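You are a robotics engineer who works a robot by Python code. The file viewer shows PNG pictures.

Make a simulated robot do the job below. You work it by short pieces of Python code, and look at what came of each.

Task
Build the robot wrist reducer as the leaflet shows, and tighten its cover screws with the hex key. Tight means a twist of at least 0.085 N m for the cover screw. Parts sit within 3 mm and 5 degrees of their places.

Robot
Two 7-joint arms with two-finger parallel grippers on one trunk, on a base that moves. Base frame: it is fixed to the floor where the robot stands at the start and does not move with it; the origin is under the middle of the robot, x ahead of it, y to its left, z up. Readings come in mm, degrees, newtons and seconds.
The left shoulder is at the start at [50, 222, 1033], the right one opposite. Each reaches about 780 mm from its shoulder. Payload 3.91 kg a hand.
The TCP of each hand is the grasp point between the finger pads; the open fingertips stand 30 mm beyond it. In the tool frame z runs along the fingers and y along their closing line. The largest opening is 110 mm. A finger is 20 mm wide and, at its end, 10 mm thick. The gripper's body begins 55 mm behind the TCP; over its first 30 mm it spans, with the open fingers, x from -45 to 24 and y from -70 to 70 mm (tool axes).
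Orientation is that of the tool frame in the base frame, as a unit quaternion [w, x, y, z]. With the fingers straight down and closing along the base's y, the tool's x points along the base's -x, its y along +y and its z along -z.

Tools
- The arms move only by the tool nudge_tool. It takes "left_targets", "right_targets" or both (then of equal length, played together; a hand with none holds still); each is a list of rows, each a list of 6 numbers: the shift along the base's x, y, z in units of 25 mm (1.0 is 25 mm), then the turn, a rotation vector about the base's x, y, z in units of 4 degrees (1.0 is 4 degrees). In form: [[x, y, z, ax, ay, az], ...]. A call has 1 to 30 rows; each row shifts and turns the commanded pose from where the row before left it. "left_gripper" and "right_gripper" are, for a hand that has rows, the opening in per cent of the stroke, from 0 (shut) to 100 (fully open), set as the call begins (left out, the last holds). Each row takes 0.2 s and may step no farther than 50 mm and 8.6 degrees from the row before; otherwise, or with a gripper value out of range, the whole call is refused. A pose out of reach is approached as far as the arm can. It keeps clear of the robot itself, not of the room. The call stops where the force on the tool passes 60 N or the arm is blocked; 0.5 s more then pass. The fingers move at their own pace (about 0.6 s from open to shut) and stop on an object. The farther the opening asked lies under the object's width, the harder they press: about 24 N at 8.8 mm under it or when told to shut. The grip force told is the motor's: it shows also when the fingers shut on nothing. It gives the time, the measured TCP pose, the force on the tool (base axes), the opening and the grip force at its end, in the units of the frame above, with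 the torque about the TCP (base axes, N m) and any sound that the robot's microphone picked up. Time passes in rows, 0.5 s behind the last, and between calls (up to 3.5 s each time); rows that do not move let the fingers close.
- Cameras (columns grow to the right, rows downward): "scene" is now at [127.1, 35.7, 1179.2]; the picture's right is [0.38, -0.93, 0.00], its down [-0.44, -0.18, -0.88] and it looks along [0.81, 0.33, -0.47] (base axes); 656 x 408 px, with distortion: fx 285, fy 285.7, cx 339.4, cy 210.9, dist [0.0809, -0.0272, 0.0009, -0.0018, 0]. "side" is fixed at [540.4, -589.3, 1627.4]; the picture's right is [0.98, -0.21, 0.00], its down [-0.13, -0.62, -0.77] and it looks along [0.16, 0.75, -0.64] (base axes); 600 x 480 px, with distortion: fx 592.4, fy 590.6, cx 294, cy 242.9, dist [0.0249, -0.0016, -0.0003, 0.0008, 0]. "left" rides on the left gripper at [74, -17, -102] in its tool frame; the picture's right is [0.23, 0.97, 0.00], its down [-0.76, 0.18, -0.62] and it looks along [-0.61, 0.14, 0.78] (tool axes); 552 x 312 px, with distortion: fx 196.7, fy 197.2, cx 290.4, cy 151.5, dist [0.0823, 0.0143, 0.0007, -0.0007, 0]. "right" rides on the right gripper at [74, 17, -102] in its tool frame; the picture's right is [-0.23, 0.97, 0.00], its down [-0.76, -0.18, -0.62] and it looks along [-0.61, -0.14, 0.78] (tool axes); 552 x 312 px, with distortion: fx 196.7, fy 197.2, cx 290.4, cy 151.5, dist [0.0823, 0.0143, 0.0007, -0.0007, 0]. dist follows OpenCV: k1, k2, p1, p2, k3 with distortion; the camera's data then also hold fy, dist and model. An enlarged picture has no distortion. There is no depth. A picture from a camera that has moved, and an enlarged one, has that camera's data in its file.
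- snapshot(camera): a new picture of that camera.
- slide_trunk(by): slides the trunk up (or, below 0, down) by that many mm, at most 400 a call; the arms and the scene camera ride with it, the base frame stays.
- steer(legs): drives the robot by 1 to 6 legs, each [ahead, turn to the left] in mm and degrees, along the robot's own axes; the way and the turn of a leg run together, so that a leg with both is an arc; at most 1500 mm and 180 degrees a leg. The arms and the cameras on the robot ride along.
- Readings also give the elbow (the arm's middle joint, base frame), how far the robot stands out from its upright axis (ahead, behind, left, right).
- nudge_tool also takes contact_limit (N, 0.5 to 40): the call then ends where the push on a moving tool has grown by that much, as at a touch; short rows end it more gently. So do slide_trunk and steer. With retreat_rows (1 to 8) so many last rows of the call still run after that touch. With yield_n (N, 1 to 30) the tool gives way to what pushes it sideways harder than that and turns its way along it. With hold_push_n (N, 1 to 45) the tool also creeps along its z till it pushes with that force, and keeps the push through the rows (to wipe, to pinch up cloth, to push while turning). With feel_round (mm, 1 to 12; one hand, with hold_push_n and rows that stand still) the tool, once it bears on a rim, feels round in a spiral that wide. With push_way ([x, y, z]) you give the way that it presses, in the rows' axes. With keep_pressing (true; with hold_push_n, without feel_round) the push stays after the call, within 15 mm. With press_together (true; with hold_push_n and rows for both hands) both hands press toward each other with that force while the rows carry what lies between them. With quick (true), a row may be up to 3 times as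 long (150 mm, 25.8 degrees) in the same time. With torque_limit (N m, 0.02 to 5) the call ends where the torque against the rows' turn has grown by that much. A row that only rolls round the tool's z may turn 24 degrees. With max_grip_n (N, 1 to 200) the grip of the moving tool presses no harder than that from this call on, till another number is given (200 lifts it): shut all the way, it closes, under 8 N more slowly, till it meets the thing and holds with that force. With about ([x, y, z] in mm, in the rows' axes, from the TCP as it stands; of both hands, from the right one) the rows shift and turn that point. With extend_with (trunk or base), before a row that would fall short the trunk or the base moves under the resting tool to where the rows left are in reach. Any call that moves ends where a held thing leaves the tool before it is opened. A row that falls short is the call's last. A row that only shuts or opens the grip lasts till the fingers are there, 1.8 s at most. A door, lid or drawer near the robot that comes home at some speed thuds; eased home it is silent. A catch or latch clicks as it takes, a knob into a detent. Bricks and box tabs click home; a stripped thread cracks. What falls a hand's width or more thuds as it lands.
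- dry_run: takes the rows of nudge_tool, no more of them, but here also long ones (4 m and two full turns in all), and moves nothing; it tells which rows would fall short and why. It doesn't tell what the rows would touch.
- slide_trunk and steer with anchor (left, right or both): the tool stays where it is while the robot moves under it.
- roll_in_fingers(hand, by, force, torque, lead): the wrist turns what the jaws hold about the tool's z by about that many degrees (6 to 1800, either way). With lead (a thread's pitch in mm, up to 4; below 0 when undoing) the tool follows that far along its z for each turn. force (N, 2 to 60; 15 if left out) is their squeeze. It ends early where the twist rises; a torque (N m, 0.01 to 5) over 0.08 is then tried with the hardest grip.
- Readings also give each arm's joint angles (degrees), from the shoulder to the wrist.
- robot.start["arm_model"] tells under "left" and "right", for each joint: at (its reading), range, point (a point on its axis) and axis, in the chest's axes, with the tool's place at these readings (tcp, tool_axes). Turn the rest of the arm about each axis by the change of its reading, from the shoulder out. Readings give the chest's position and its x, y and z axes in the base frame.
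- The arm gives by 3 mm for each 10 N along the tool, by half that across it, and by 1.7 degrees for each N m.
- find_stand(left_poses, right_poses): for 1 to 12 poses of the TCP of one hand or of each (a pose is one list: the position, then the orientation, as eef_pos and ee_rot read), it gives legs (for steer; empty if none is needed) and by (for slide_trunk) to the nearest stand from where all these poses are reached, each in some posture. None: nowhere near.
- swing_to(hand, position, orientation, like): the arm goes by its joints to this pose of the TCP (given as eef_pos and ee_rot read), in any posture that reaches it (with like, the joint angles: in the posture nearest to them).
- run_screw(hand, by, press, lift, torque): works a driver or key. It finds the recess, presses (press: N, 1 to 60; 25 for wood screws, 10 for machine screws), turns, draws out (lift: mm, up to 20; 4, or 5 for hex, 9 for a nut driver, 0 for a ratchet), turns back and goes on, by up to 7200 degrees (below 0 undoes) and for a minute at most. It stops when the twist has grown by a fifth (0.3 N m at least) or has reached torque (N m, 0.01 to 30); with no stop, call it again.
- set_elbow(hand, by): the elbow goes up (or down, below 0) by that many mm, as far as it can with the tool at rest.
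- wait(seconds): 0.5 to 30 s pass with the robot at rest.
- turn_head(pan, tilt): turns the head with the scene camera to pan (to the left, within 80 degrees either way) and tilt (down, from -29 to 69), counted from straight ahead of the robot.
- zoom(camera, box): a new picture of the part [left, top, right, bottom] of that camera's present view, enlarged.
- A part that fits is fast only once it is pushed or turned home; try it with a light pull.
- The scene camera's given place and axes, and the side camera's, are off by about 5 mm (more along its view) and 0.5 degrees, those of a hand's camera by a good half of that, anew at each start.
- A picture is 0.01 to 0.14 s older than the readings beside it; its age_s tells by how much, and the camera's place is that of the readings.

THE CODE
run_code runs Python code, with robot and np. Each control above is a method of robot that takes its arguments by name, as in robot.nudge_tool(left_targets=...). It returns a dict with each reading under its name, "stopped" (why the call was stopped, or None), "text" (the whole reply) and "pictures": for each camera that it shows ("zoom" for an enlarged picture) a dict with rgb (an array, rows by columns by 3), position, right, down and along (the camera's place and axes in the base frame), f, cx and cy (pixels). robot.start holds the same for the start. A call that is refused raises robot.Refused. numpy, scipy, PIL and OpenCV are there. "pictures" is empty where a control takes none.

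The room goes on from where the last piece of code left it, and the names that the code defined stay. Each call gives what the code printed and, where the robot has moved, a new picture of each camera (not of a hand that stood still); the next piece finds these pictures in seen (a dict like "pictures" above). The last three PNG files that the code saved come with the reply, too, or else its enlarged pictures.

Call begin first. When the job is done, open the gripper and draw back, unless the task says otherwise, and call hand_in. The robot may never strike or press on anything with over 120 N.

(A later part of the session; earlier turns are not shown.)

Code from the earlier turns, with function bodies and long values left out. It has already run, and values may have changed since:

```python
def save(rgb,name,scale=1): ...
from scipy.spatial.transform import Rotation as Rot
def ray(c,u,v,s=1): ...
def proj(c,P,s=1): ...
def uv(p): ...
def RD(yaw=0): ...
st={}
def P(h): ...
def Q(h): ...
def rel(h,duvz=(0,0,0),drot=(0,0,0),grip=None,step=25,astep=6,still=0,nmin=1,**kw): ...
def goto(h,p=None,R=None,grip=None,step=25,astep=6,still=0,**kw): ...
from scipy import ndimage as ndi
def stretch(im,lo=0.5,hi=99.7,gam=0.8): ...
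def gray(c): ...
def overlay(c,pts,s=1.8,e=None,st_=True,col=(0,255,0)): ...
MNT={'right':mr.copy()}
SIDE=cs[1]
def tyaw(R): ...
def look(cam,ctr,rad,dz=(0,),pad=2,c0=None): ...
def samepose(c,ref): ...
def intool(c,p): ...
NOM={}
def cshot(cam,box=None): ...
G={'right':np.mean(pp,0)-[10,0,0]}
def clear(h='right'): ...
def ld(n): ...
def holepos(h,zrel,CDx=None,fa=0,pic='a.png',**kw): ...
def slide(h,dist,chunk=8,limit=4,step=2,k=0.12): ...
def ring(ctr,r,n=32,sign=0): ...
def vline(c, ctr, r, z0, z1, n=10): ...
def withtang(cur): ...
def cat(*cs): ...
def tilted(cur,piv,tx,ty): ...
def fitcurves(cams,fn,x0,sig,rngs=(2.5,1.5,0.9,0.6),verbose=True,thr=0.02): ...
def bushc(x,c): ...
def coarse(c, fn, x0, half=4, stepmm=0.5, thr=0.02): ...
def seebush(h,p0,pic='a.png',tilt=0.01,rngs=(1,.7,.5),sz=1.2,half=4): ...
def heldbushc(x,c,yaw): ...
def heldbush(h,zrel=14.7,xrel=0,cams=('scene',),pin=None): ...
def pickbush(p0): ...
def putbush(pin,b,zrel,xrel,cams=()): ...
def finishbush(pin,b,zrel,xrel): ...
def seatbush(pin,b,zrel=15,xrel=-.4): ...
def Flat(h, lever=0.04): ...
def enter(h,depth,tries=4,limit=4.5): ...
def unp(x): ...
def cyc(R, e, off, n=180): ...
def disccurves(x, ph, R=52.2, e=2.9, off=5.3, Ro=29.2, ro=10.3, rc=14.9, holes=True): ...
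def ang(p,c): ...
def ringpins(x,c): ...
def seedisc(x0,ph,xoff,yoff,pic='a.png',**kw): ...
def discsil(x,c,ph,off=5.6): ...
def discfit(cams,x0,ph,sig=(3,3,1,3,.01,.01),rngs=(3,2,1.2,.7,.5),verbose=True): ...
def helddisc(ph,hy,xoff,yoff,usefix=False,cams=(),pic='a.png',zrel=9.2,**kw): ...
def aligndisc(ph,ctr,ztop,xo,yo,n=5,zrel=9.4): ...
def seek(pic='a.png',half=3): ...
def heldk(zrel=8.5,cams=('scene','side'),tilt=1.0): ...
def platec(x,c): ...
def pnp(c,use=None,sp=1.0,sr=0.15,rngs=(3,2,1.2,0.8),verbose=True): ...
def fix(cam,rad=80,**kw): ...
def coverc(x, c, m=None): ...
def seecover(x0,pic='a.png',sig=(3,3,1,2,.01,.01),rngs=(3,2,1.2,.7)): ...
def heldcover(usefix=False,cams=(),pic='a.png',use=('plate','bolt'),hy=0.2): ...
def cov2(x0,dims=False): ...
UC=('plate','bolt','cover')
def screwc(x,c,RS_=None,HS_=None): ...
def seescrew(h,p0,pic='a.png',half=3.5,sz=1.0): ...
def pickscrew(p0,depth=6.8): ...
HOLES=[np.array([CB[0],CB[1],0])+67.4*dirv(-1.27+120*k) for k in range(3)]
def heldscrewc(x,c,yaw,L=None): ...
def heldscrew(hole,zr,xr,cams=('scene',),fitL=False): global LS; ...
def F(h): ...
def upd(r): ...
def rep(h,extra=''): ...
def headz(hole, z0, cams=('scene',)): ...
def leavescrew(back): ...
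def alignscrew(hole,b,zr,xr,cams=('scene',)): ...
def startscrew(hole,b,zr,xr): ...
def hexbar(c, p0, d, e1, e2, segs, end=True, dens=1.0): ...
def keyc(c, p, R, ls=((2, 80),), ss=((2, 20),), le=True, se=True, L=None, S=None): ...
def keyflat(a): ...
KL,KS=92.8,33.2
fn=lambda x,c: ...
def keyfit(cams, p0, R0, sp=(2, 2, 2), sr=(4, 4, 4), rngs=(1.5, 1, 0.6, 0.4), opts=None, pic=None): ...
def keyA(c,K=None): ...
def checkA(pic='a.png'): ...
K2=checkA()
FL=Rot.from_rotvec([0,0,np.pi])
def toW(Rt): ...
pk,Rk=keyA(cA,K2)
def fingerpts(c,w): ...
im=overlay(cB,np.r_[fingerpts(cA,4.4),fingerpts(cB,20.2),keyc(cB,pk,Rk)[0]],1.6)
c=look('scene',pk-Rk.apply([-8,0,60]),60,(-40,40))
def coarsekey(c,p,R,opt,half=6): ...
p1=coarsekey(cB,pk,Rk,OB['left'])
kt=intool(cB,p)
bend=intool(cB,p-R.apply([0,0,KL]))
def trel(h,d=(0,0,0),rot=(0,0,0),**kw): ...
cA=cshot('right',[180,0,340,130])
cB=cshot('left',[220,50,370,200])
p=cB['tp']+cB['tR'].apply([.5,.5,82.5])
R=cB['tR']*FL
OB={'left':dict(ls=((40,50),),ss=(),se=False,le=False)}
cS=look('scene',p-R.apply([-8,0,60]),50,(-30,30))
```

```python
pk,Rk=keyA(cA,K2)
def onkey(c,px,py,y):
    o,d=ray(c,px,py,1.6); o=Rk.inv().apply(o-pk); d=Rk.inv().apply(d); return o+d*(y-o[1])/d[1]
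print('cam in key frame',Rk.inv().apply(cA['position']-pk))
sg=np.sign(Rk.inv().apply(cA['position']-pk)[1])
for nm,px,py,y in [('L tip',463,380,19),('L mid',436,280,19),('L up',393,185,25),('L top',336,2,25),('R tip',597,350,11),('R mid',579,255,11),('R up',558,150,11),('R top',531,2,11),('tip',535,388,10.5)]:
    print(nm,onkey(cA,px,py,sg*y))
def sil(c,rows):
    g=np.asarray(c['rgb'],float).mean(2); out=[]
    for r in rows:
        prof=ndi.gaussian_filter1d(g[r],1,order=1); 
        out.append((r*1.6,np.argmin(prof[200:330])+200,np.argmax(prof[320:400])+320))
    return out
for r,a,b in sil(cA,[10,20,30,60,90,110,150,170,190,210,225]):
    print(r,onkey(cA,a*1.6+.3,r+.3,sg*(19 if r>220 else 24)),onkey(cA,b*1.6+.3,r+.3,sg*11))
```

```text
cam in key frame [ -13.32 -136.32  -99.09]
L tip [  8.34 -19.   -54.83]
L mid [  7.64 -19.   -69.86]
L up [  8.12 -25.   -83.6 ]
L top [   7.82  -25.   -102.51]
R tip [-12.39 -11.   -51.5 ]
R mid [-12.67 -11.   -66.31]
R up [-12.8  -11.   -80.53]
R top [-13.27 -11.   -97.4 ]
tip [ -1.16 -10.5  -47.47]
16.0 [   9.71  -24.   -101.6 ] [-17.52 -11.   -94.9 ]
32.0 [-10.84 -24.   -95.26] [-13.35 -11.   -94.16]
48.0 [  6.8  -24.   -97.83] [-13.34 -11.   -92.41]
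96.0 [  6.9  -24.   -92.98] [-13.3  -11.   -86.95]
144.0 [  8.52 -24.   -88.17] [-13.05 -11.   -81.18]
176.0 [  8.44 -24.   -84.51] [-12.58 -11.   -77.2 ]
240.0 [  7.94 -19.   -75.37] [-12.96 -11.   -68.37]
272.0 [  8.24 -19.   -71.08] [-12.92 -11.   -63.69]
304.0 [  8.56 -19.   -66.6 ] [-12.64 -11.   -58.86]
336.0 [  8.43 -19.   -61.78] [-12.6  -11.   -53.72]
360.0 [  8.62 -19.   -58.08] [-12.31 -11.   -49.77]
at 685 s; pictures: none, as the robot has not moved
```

```python
trel('left',(-2.2,0,0),(0,0.4,0),grip=10,still=3); rep('left')
cA=cshot('right',[180,0,340,130]); save(stretch(cA['rgb']),'b.png',1.6)
pk,Rk=keyA(cA,K2); w=st['left_grip_width']/2
for r,a,b in sil(cA,[60,90,110,150,170,190,210,225]):
    print(r,onkey(cA,a*1.6+.3,r+.3,sg*(w+9 if r>220 else w+14)),onkey(cA,b*1.6+.3,r+.3,sg*(w+1)))
cB=cshot('left',[220,50,370,200])
p=cB['tp']+cB['tR'].apply([.3,.5,81.5]); R=cB['tR']*FL
save(overlay(cB,np.r_[keyc(cB,p,R)[0]],1.6),'a.png')
```

```text
L uvz [598.5   -6.46 952.  ] yaw -178.3 tilt [  0.57 -41.18] F [ 0.19 -0.13  0.05] T [-0.01 -0.02 -0.01] w 11.0 g 0.1 stop  
96.0 [-10.4  -19.5  -88.46] [-10.5   -6.5  -87.17]
144.0 [ 11.57 -19.5  -88.25] [-10.38  -6.5  -81.17]
176.0 [ 11.53 -19.5  -84.45] [-10.06  -6.5  -77.01]
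240.0 [ 10.74 -14.5  -74.94] [-10.57  -6.5  -67.83]
272.0 [ 11.09 -14.5  -70.5 ] [-10.48  -6.5  -63.01]
304.0 [ 11.01 -14.5  -65.75] [-10.38  -6.5  -57.96]
336.0 [ 11.15 -14.5  -60.81] [-10.03  -6.5  -52.72]
360.0 [ 11.15 -14.5  -56.92] [ -8.65  -6.5  -48.89]
at 685 s; pictures: scene, left, side, b.png, a.png
```

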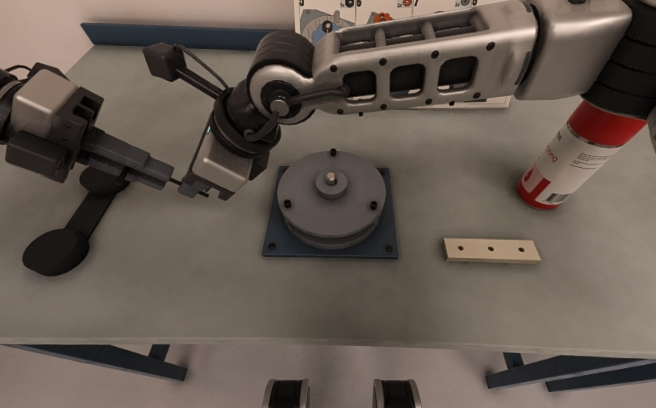

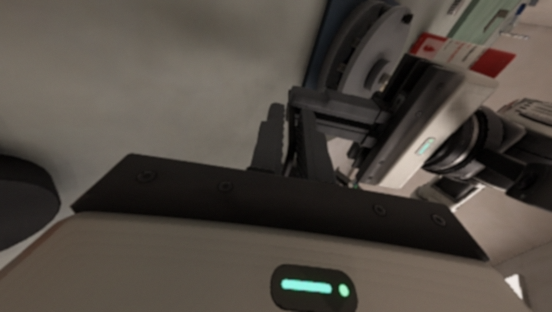

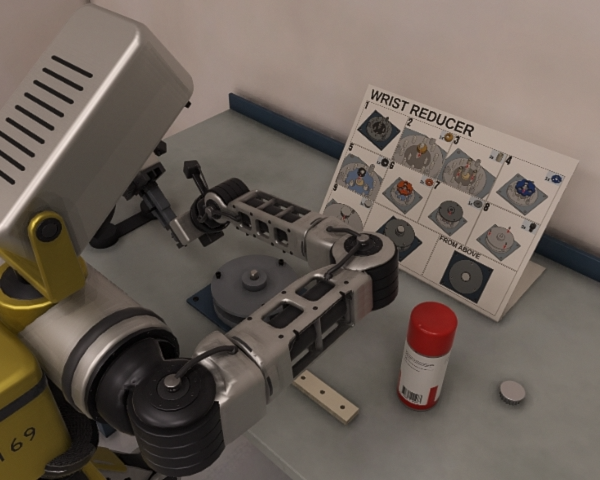

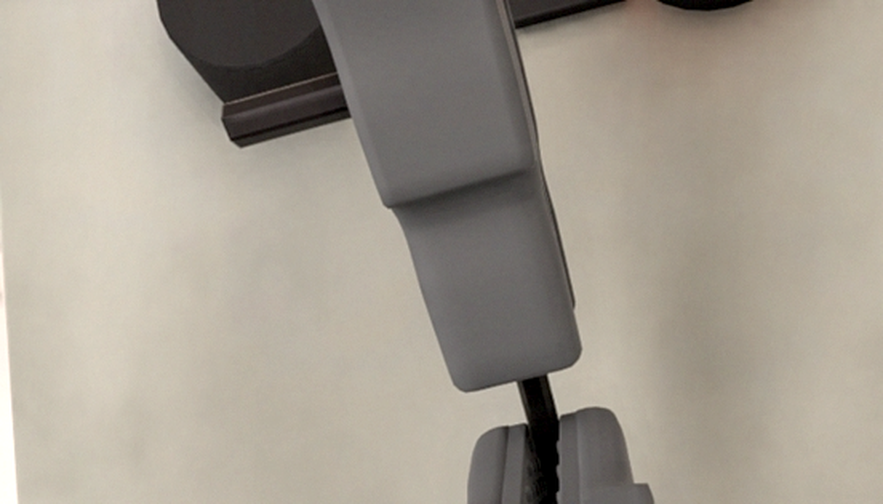

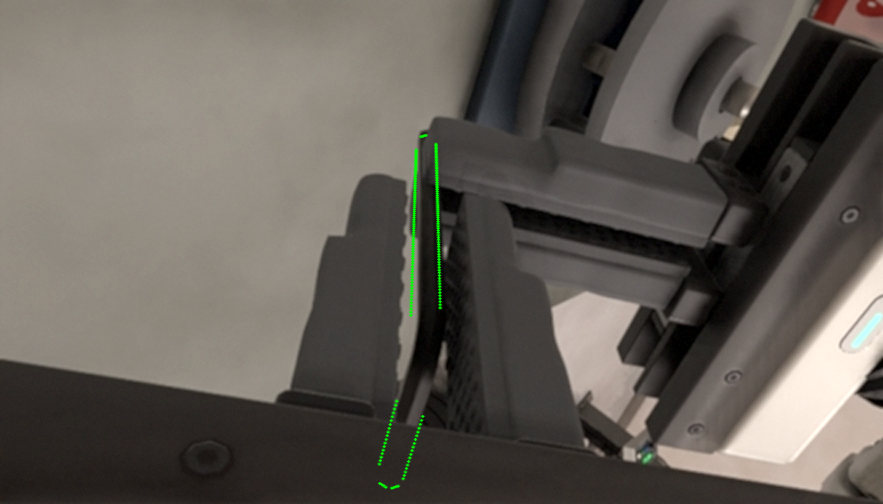

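```python
trel('left',(0.6,0.8,0),still=3); rep('left')
trel('left',grip=0,still=6); rep('left'); upd(robot.wait(seconds=1)); rep('left'); rep('right')
cA=cshot('right',[180,0,340,130]); save(stretch(cA['rgb']),'b.png',1.6)
pk,Rk=keyA(cA,K2); w=2.5
for r,a,b in sil(cA,[110,150,170,190,210,225]):
    print(r,onkey(cA,a*1.6+.3,r+.3,sg*(w+9 if r>220 else w+14)),onkey(cA,b*1.6+.3,r+.3,sg*(w+1)))
cS=look('scene',pk-Rk.apply([-8,0,60]),50,(-30,30)); save(stretch(cS['rgb']),'c.png',1.6)
```

```text
L uvz [599.31  -6.19 953.2 ] yaw -178.3 tilt [  0.57 -41.18] F [-0.1  -0.    0.16] T [0.01 0.01 0.04] w 11.0 g 0.2 stop  
L uvz [599.27  -5.91 952.9 ] yaw -178.3 tilt [  0.55 -40.97] F [0.02 0.25 0.16] T [ 0.1  -0.01 -0.02] w 4.3 g 24.2 stop  
L uvz [599.27  -5.91 952.8 ] yaw -178.3 tilt [  0.64 -40.93] F [-0.21 -0.07  0.  ] T [ 0.12 -0.01  0.  ] w 4.3 g 24.0 stop  
R uvz [599.29 -63.8  936.2 ] yaw -89.9 tilt [ 0.15 40.73] F [-0.07  0.2  -0.06] T [-0.11 -0.02  0.  ] w 4.4 g 23.8 stop  
176.0 [ 10.51 -16.5  -83.68] [-10.91  -3.5  -76.28]
240.0 [  9.98 -11.5  -74.01] [-11.23  -3.5  -66.94]
272.0 [ 10.31 -11.5  -69.46] [-11.16  -3.5  -62.  ]
304.0 [ 10.19 -11.5  -64.58] [-11.33  -3.5  -56.76]
336.0 [ 10.3  -11.5  -59.51] [-10.99  -3.5  -51.39]
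360.0 [ 10.27 -11.5  -55.52] [ -8.27  -3.5  -47.8 ]
at 689 s; pictures: scene, left, side, b.png, c.png
```

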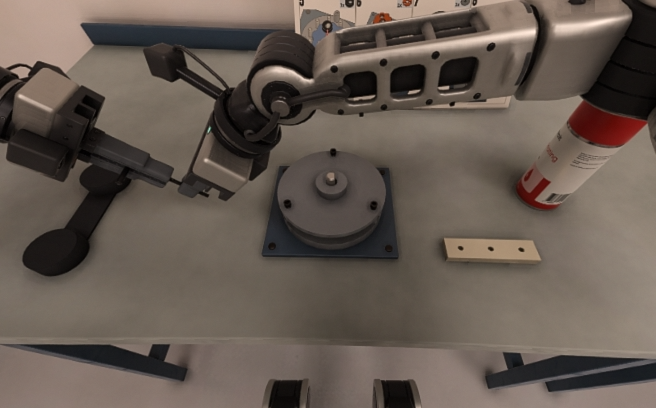

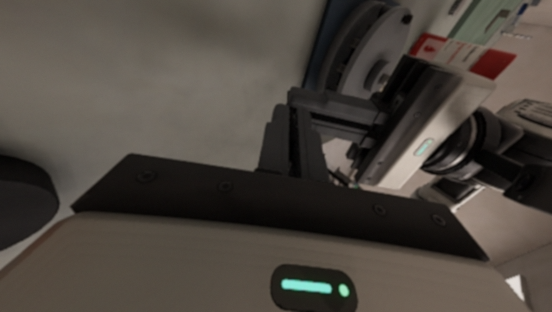

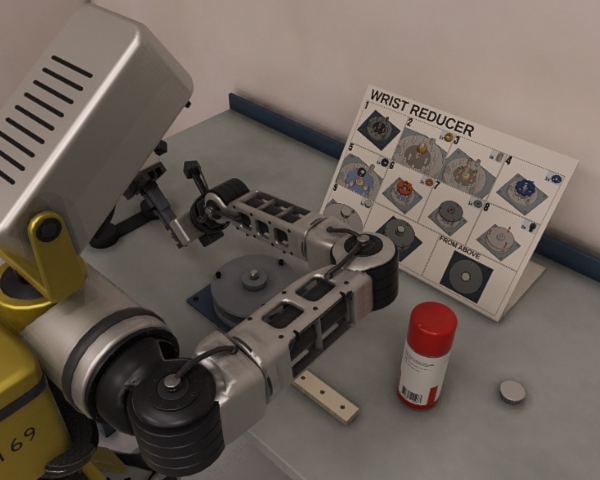

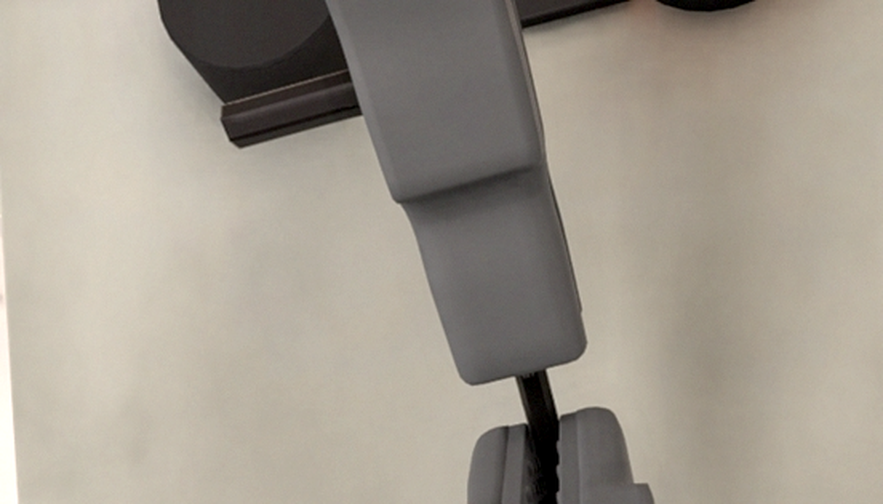

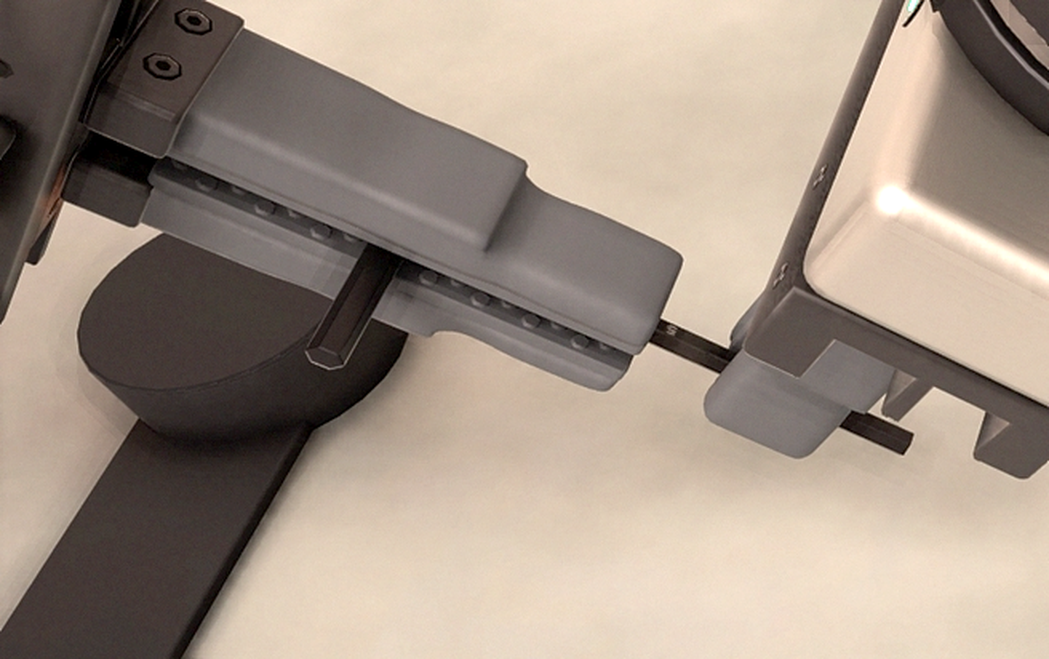

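```python
HO={h:(uv(P(h)),Q(h)) for h in('left','right')}
trel('right',grip=16,still=3); rep('right'); rep('left')
trel('right',(0,0,-45),step=8); rep('right')
goto('right',(590,-200,1040),RD(-70),step=20); print(clear())
goto('right',(560,-440,1090),RD(-60),step=25,still=1); rep('right'); print(clear())
goto('left',(600,-70,1000),RD(180),step=12,astep=4,still=2); rep('left'); print(st['left_joint angles'])
KB=(np.array([0.3,0.5,82.5]),FL)
cB=cshot('left',[240,60,340,150]); p,R=keyA(cB,KB)
save(overlay(cB,keyc(cB,p,R,ls=((1,40),),ss=(),se=False)[0],1.6),'a.png')
cS=look('scene',p+[0,0,45],40,(-50,55)); save(overlay(cS,keyc(cS,p,R)[0],1.6),'b.png')
c3=samepose(look('side',p+[0,0,45],40,(-50,55)),SIDE); save(overlay(c3,keyc(c3,p,R)[0],1.6),'c.png')
```

```text
R uvz [599.23 -63.88 936.2 ] yaw -89.9 tilt [ 0.15 40.73] F [-0.3   0.14 -0.05] T [-0.02 -0.03  0.04] w 17.8 g 0.1 stop  
L uvz [599.32  -5.82 952.9 ] yaw -178.3 tilt [  0.58 -41.08] F [-0.09  0.01  0.1 ] T [-0.01  0.02 -0.01] w 4.3 g 23.7 stop  
R uvz [599.9  -96.87 967.  ] yaw -89.9 tilt [ 0.15 40.73] F [-0.16  0.12  0.3 ] T [-0.01  0.02 -0.03] w 17.8 g 0.0 stop  
axis-to-can [217, 217] elbow [ 547. -484. 1228.] j [114.0, 5.4, -93.3, 91.5, -65.8, 88.9, -24.5] chest z 1108
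R uvz [ 557.73 -441.4  1089.3 ] yaw -59.5 tilt [0.25 0.23] F [ 0.86 -0.   -0.8 ] T [-0.02  0.01  0.01] w 17.8 g 0.0 stop  
axis-to-can [259, 235] elbow [ 449. -698. 1204.] j [118.7, 52.6, -87.1, 119.6, -61.7, 102.7, -49.7] chest z 1109
L uvz [ 600.43  -69.92 1001.1 ] yaw -180.0 tilt [-0.04 -0.11] F [ 0.25 -0.28 -0.4 ] T [-0.   -0.02 -0.05] w 4.3 g 24.1 stop  
[91.6, 50.1, -77.0, 118.2, -82.2, 102.0, 69.0]
at 700 s; pictures: scene, right, left, side, a.png, b.png, c.png
```

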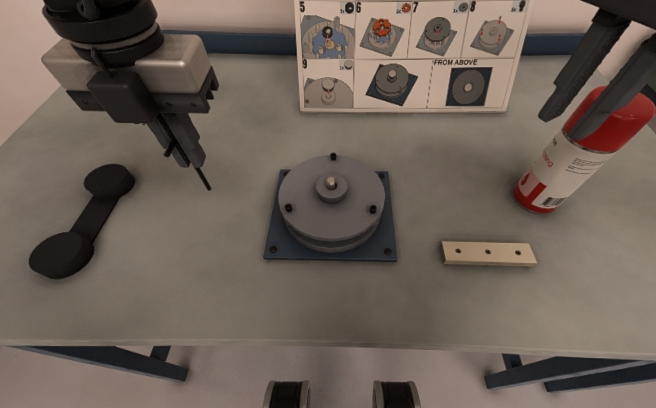

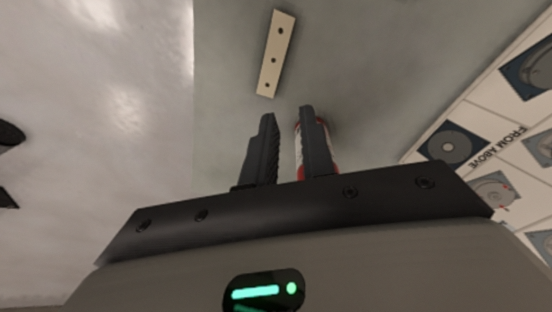

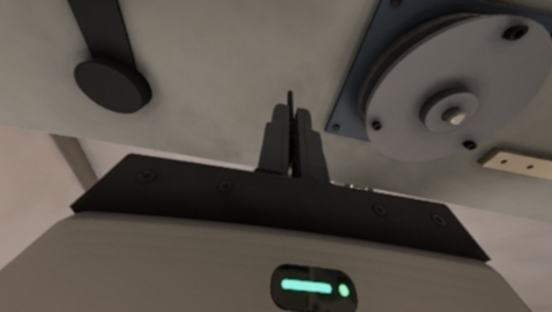

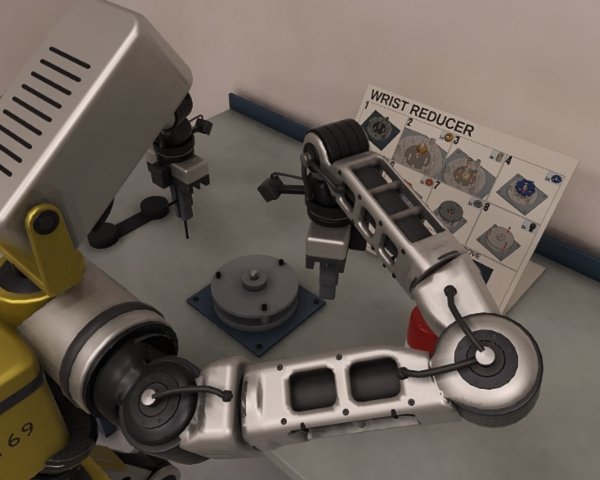

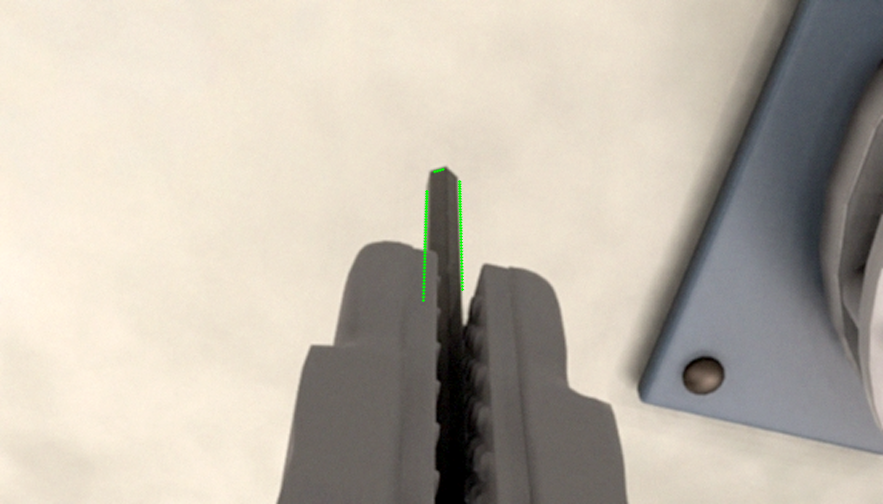

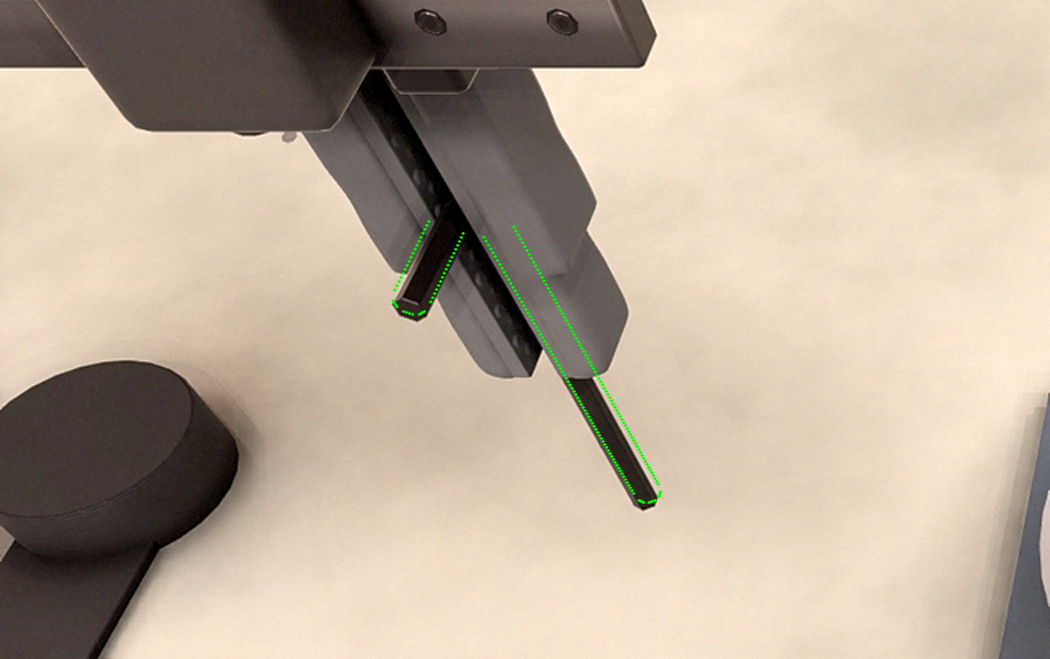

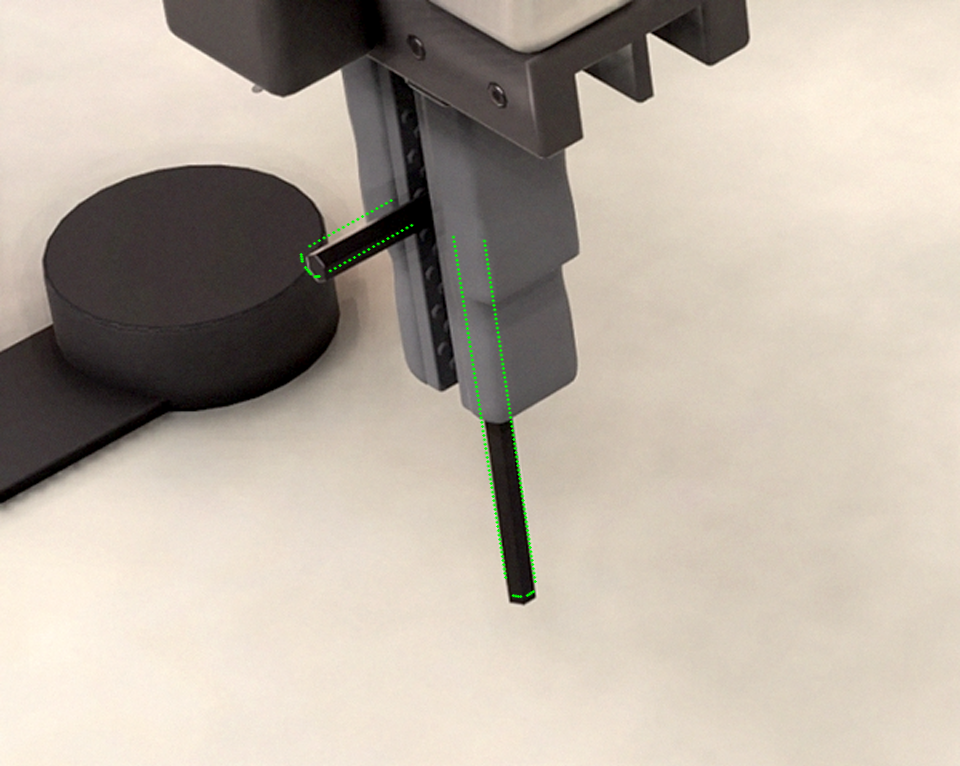

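```python
OK_={'scene':dict(ls=((1,28),),ss=(),se=False),'side':dict(ls=((1,28),),ss=(),se=False),'left':dict(ls=((1,18),),ss=(),se=False)}
def seekey(pic=None,cs=None,side=True):
    cB=cshot('left',[255,70,325,130]); p,R=keyA(cB,KB)
    cs=fix('scene',use=UC) if cs is None else cs
    cams=[samepose(look('scene',p+[0,0,18],14,(-26,26)),cs)]
    if side: cams.append(samepose(look('side',p+[0,0,18],14,(-26,26)),SIDE))
    rays=[]
    for c in cams:
        p1=coarsekey(c,p,R,OK_[c['cam']],4); rays.append((c['position'],(p1-c['position'])/np.linalg.norm(p1-c['position'])))
    A=np.eye(3)*0.05; b=A@p
    for o,d in rays: M=np.eye(3)-np.outer(d,d); A=A+M; b=b+M@o
    p0=np.linalg.solve(A,b)
    p2,R2=keyfit(cams,p0,R,sp=(2,2,2),sr=(2,2,.5),opts=OK_,pic=pic,rngs=(1.2,.8,.5,.4))
    print('tip',p2,'fk',p,'axis tilt',np.degrees(R2.apply([0,0,1])[:2]),'tool tilt',np.degrees(cB['tR'].apply([0,0,1])[:2]),'yaw',tyaw(cB['tR']))
    return p2,R2,cB
MK=[]
cs=fix('scene',use=UC)
MK.append(seekey(['a.png','b.png'],cs))
for k in range(2):
    rel('left',drot=(0,0,-90),astep=15,still=2); rep('left')
    MK.append(seekey(['a.png','b.png']))
```

```text
pnp scene [ 0.57 -0.04  0.72 -0.03  0.06 -0.02] n 333 med 0.14 
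fit [-0.67  1.02  1.23 -0.33  0.6   0.15] [(66, 0.08), (62, 0.09)]
tip [600.66 -68.83 916.48] fk [599.31 -70.91 920.2 ] axis tilt [-0.66  0.26] tool tilt [-0.06 -0.07] yaw 179.93636869330084
L uvz [600.82 -70.07 999.6 ] yaw 90.0 tilt [-0.21  0.15] F [ 0.2  -0.19 -0.05] T [0.01 0.01 0.02] w 4.3 g 24.2 stop  
pnp scene [ 0.76  0.04  0.72 -0.03  0.08 -0.02] n 337 med 0.13 
fit [ 1.61  1.54  1.99  0.33  0.28 -0.13] [(62, 0.06), (66, 0.07)]
tip [600.94 -68.16 915.71] fk [600.21 -71.66 918.51] axis tilt [-0.51  0.4 ] tool tilt [-0.19  0.12] yaw 90.04789313424615
L uvz [600.91 -69.77 999.6 ] yaw 0.2 tilt [0.25 0.4 ] F [ 0.12  0.03 -0.39] T [-0.02  0.03  0.01] w 4.3 g 24.1 stop  
pnp scene [ 0.53 -0.14  0.78 -0.02  0.06 -0.02] n 332 med 0.15 
fit [ 0.55 -0.47  0.77 -0.02  0.74  0.15] [(66, 0.1), (62, 0.08)]
tip [602.5  -68.55 916.25] fk [602.63 -69.99 918.04] axis tilt [0.94 0.53] tool tilt [0.2  0.56] yaw 0.08190554272022839
at 703 s; pictures: scene, left, side, a.png, b.png
```

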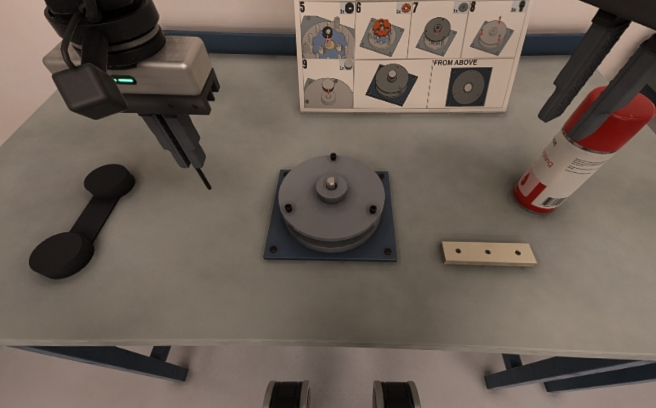

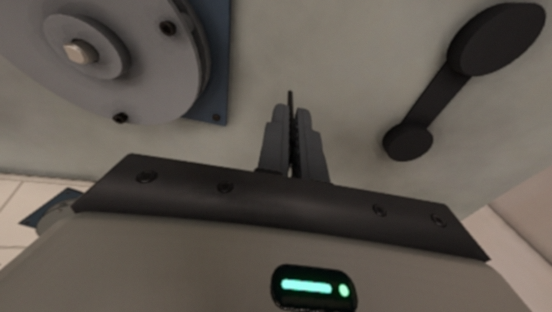

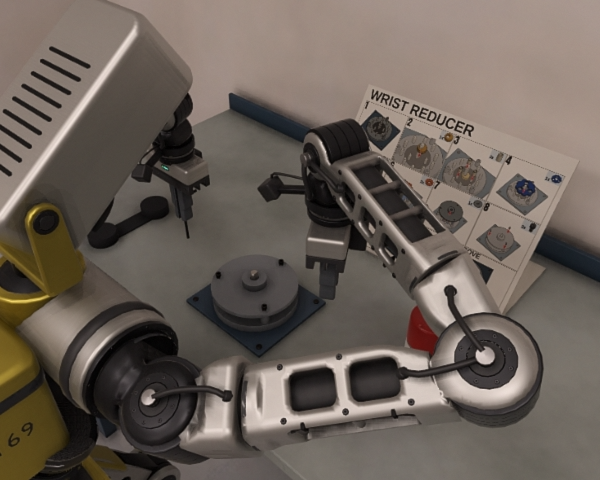

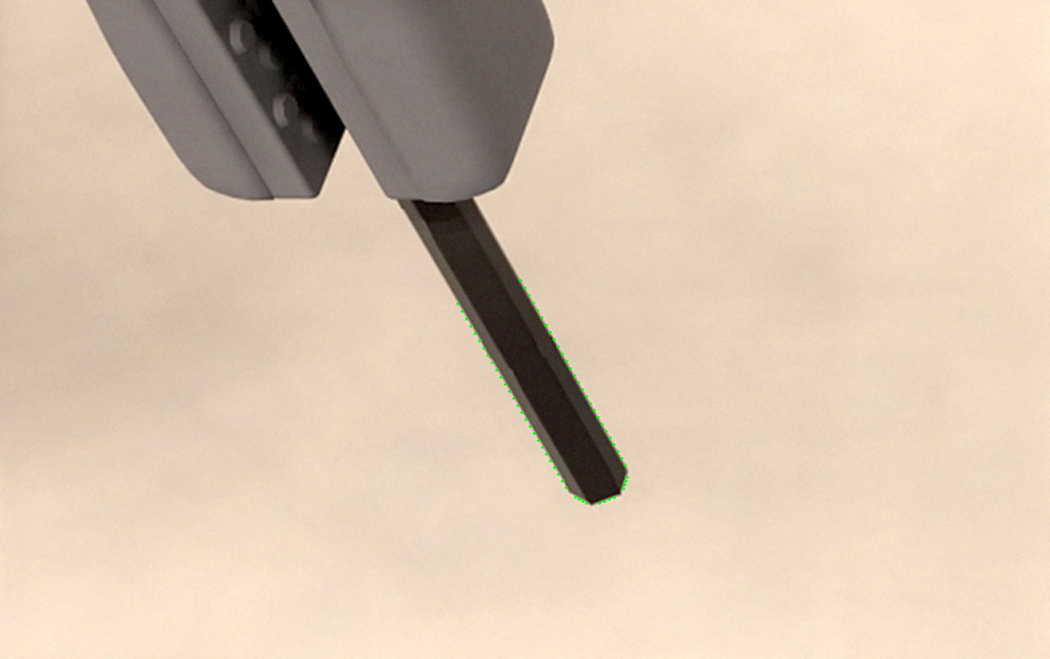

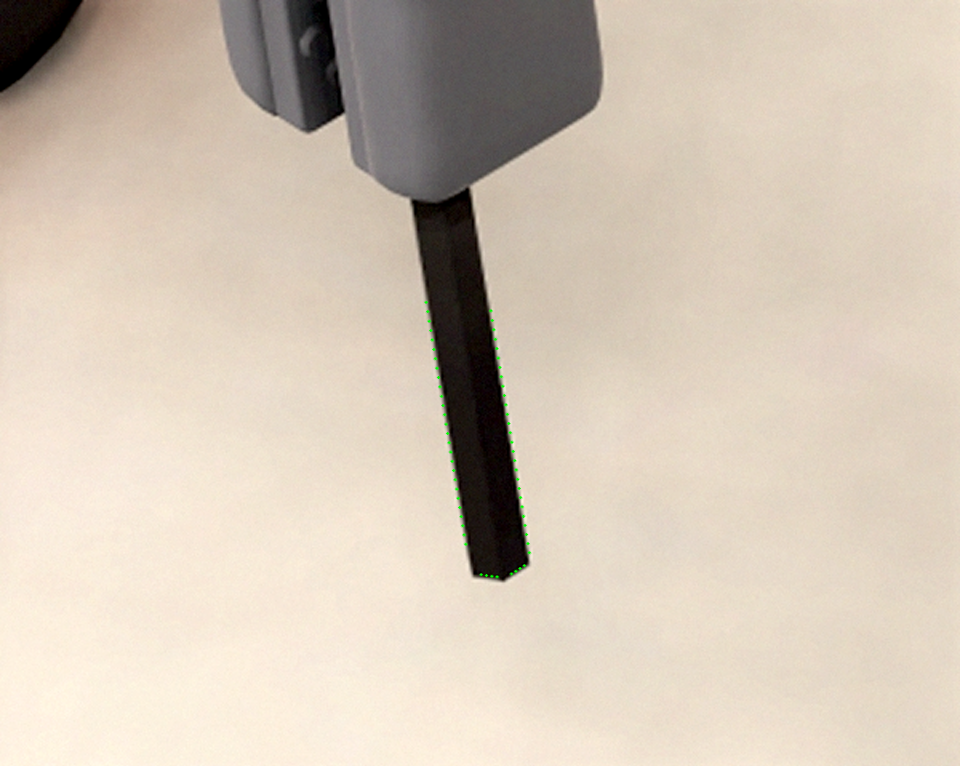

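```python
KB=(np.array([-0.6,0.3,83.5]),FL*Rot.from_rotvec(np.radians([0,0.6,0])))
def tipto(p,yaw,**kw):
    R=RD(yaw); off=uv(R.apply(KB[0])); return goto('left',np.array(p)-off,R,**kw)
H=[np.array(h[:2],float) for h in HOLES]; print(H)
rel('left',(0,0,15),(0,0,150),astep=15)
tipto((H[1][0],H[1][1]-1.5,930),150,step=15); tipto((H[1][0],H[1][1]-1.5,914),150,step=5,contact_limit=4,still=2); rep('left'); print(st['left_joint angles'])
cs=fix('scene',use=UC)
def seeboth(i,zh,cs,pic=('a.png','b.png'),side=True):
    ctr=np.r_[H[i],zh]
    cams=[samepose(look('scene',ctr,12,(-12,30)),cs)]+([samepose(look('side',ctr,12,(-12,30)),SIDE)] if side else [])
    x=fitcurves(cams,lambda x,c:screwc(x,c),ctr,[.5,.5,2],rngs=(1.2,.8,.5,.4))
    for c,n in zip(cams,pic): save(overlay(c,screwc(x,c)[0],1.6),n)
    return x,cams
p2,R2,cB=seekey(None,cs); x,cams=seeboth(1,906.3,cs); print('head - tip',x-p2)
```

```text
[array([ 678.53, -236.85]), array([ 578.75, -176.25]), array([ 576.16, -292.96])]
L uvz [ 580.14 -177.49  997.7 ] yaw 150.4 tilt [ 0.25 -0.03] F [-0.1  -0.04 -0.28] T [ 0.03  0.02 -0.01] w 4.3 g 23.7 stop  
[95.5, 31.0, -82.3, 116.3, -81.3, 97.2, 56.6]
pnp scene [ 0.62 -0.03  0.69 -0.01  0.06 -0.02] n 306 med 0.15 
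fit [ 0.77 -0.35  1.79 -0.23  0.09  0.02] [(62, 0.04), (66, 0.04)]
tip [ 579.45 -176.69  913.24] fk [ 578.94 -179.1   916.07] axis tilt [-0.27  0.41] tool tilt [ 0.22 -0.13] yaw 150.36388501753865
fit [ 578.95 -176.37  907.23] [(47, 0.14), (49, 0.12)]
head - tip [-0.5   0.32 -6.  ]
at 709 s; pictures: scene, left, side, a.png, b.png
```

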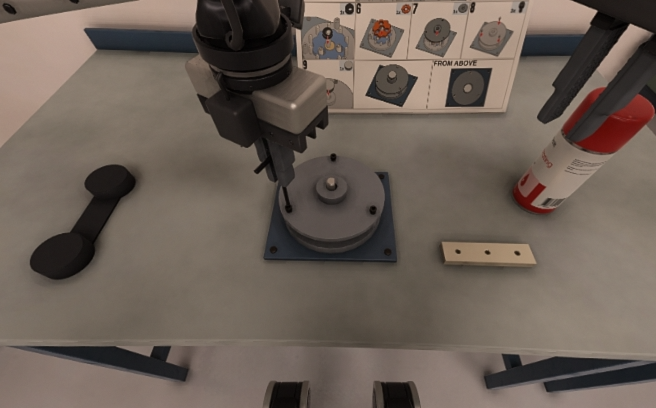

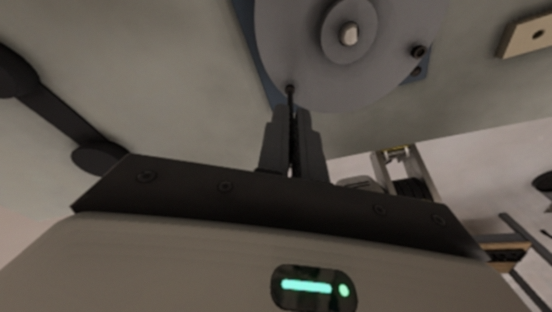

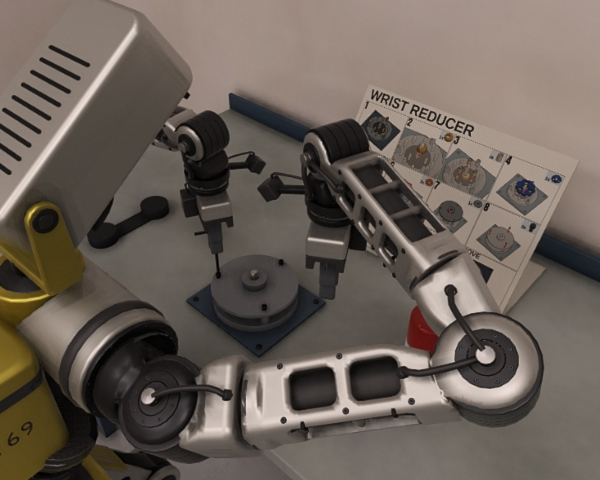

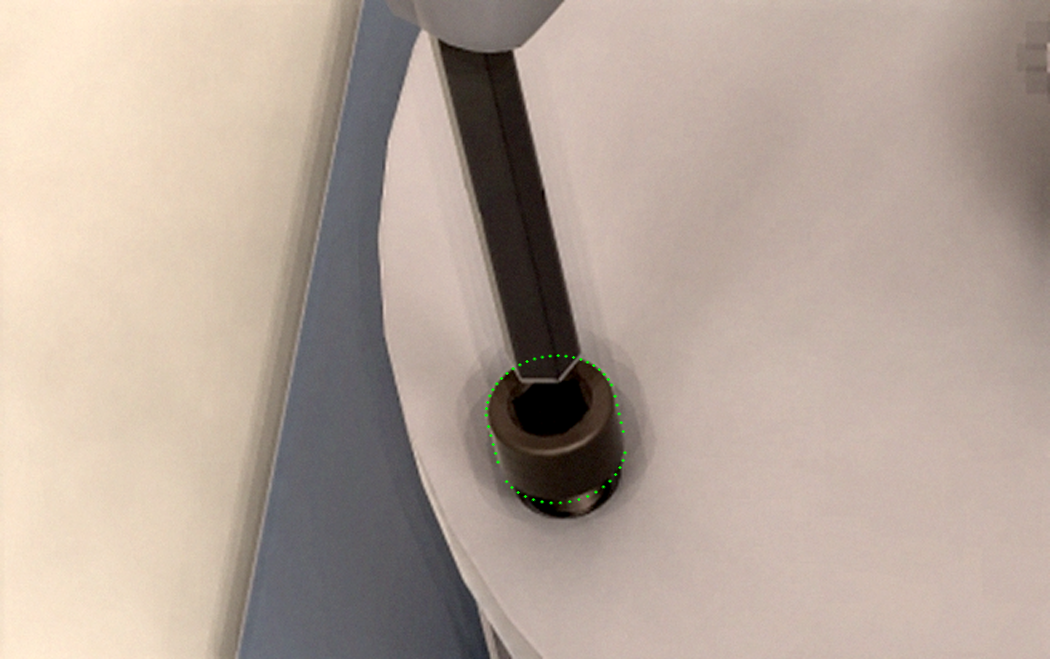

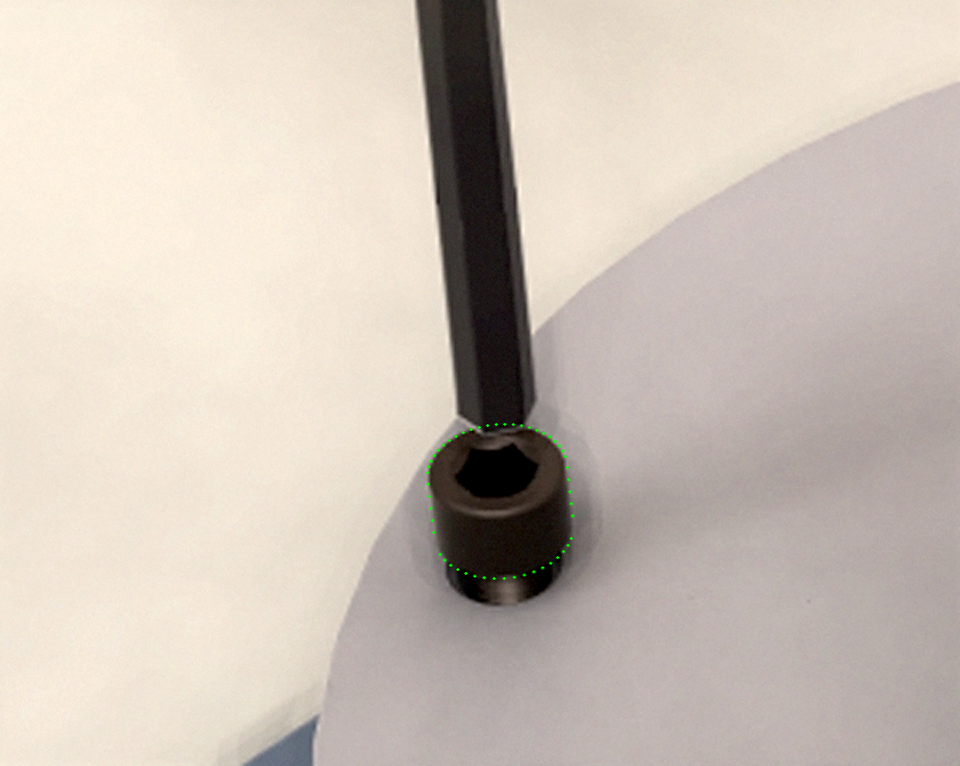

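```python
rel('left',(-0.5,0.3,-1),still=2); rep('left')
r=upd(robot.run_screw(hand='left',by=720,press=10,lift=5,torque=0.13)); print(r['text']); rep('left')
cs=fix('scene',use=UC); x,cams=seeboth(1,905.2,cs)
```

```text
L uvz [ 578.81 -177.64  997.6 ] yaw 150.4 tilt [ 0.25 -0.03] F [0.34 0.27 0.05] T [-0.01  0.01  0.01] w 4.3 g 24.3 stop  
clock: 770.0
left_eef_pos: [572.6, 192.6, 995.6]
left_ee_rot: [-0.006, 0.078, 0.997, 0.003]
left_force: [-0.4, 0.4, 0.4]
left_ft_torque: [0.01, -0.01, 0.02]
left_grip_width: 4.3
left_grasp_force: 24.1
left_joint angles: [91.0, 30.0, -77.8, 116.2, -83.3, 101.7, -137.7]
left_elbow: [379.6, 401.1, 1127.3]
right_eef_pos: [710.3, -33.1, 1089.3]
right_ee_rot: [0.0, 0.207, 0.978, 0.002]
right_force: [-0.4, -0.4, 0.4]
right_ft_torque: [-0.01, 0.02, 0.01]
right_grip_width: 17.8
right_grasp_force: 0.0
right_joint angles: [118.0, 52.9, -88.0, 120.7, -62.7, 101.5, -49.5]
right_elbow: [774.3, -309.2, 1215.1]
trunk travel left (down, up): [-361.0, 121.0]
robot x, y, heading: [331.4, -75.3, 35.9]
stands out: [408.0, 293.0, 416.0, 507.0]
chest position: [331.1, -72.3, 1119.8]
chest axes: [[0.8122, 0.5833, 0.0], [-0.5833, 0.8122, 0.0], [0.0, 0.0, 1.0]]
head pan, tilt: [-0.1, 55.0]
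turned: 371.0
L uvz [ 577.39 -177.73  995.6 ] yaw -44.6 tilt [-0.3   0.71] F [-0.09  0.56  0.4 ] T [ 0.   -0.01  0.02] w 4.3 g 24.1 stop  
pnp scene [ 0.58 -0.59  0.7   0.04  0.06  0.04] n 305 med 0.15 
fit [ 578.86 -176.42  905.35] [(47, 0.1), (48, 0.12)]
at 770 s; pictures: scene, left, side, a.png, b.png
```

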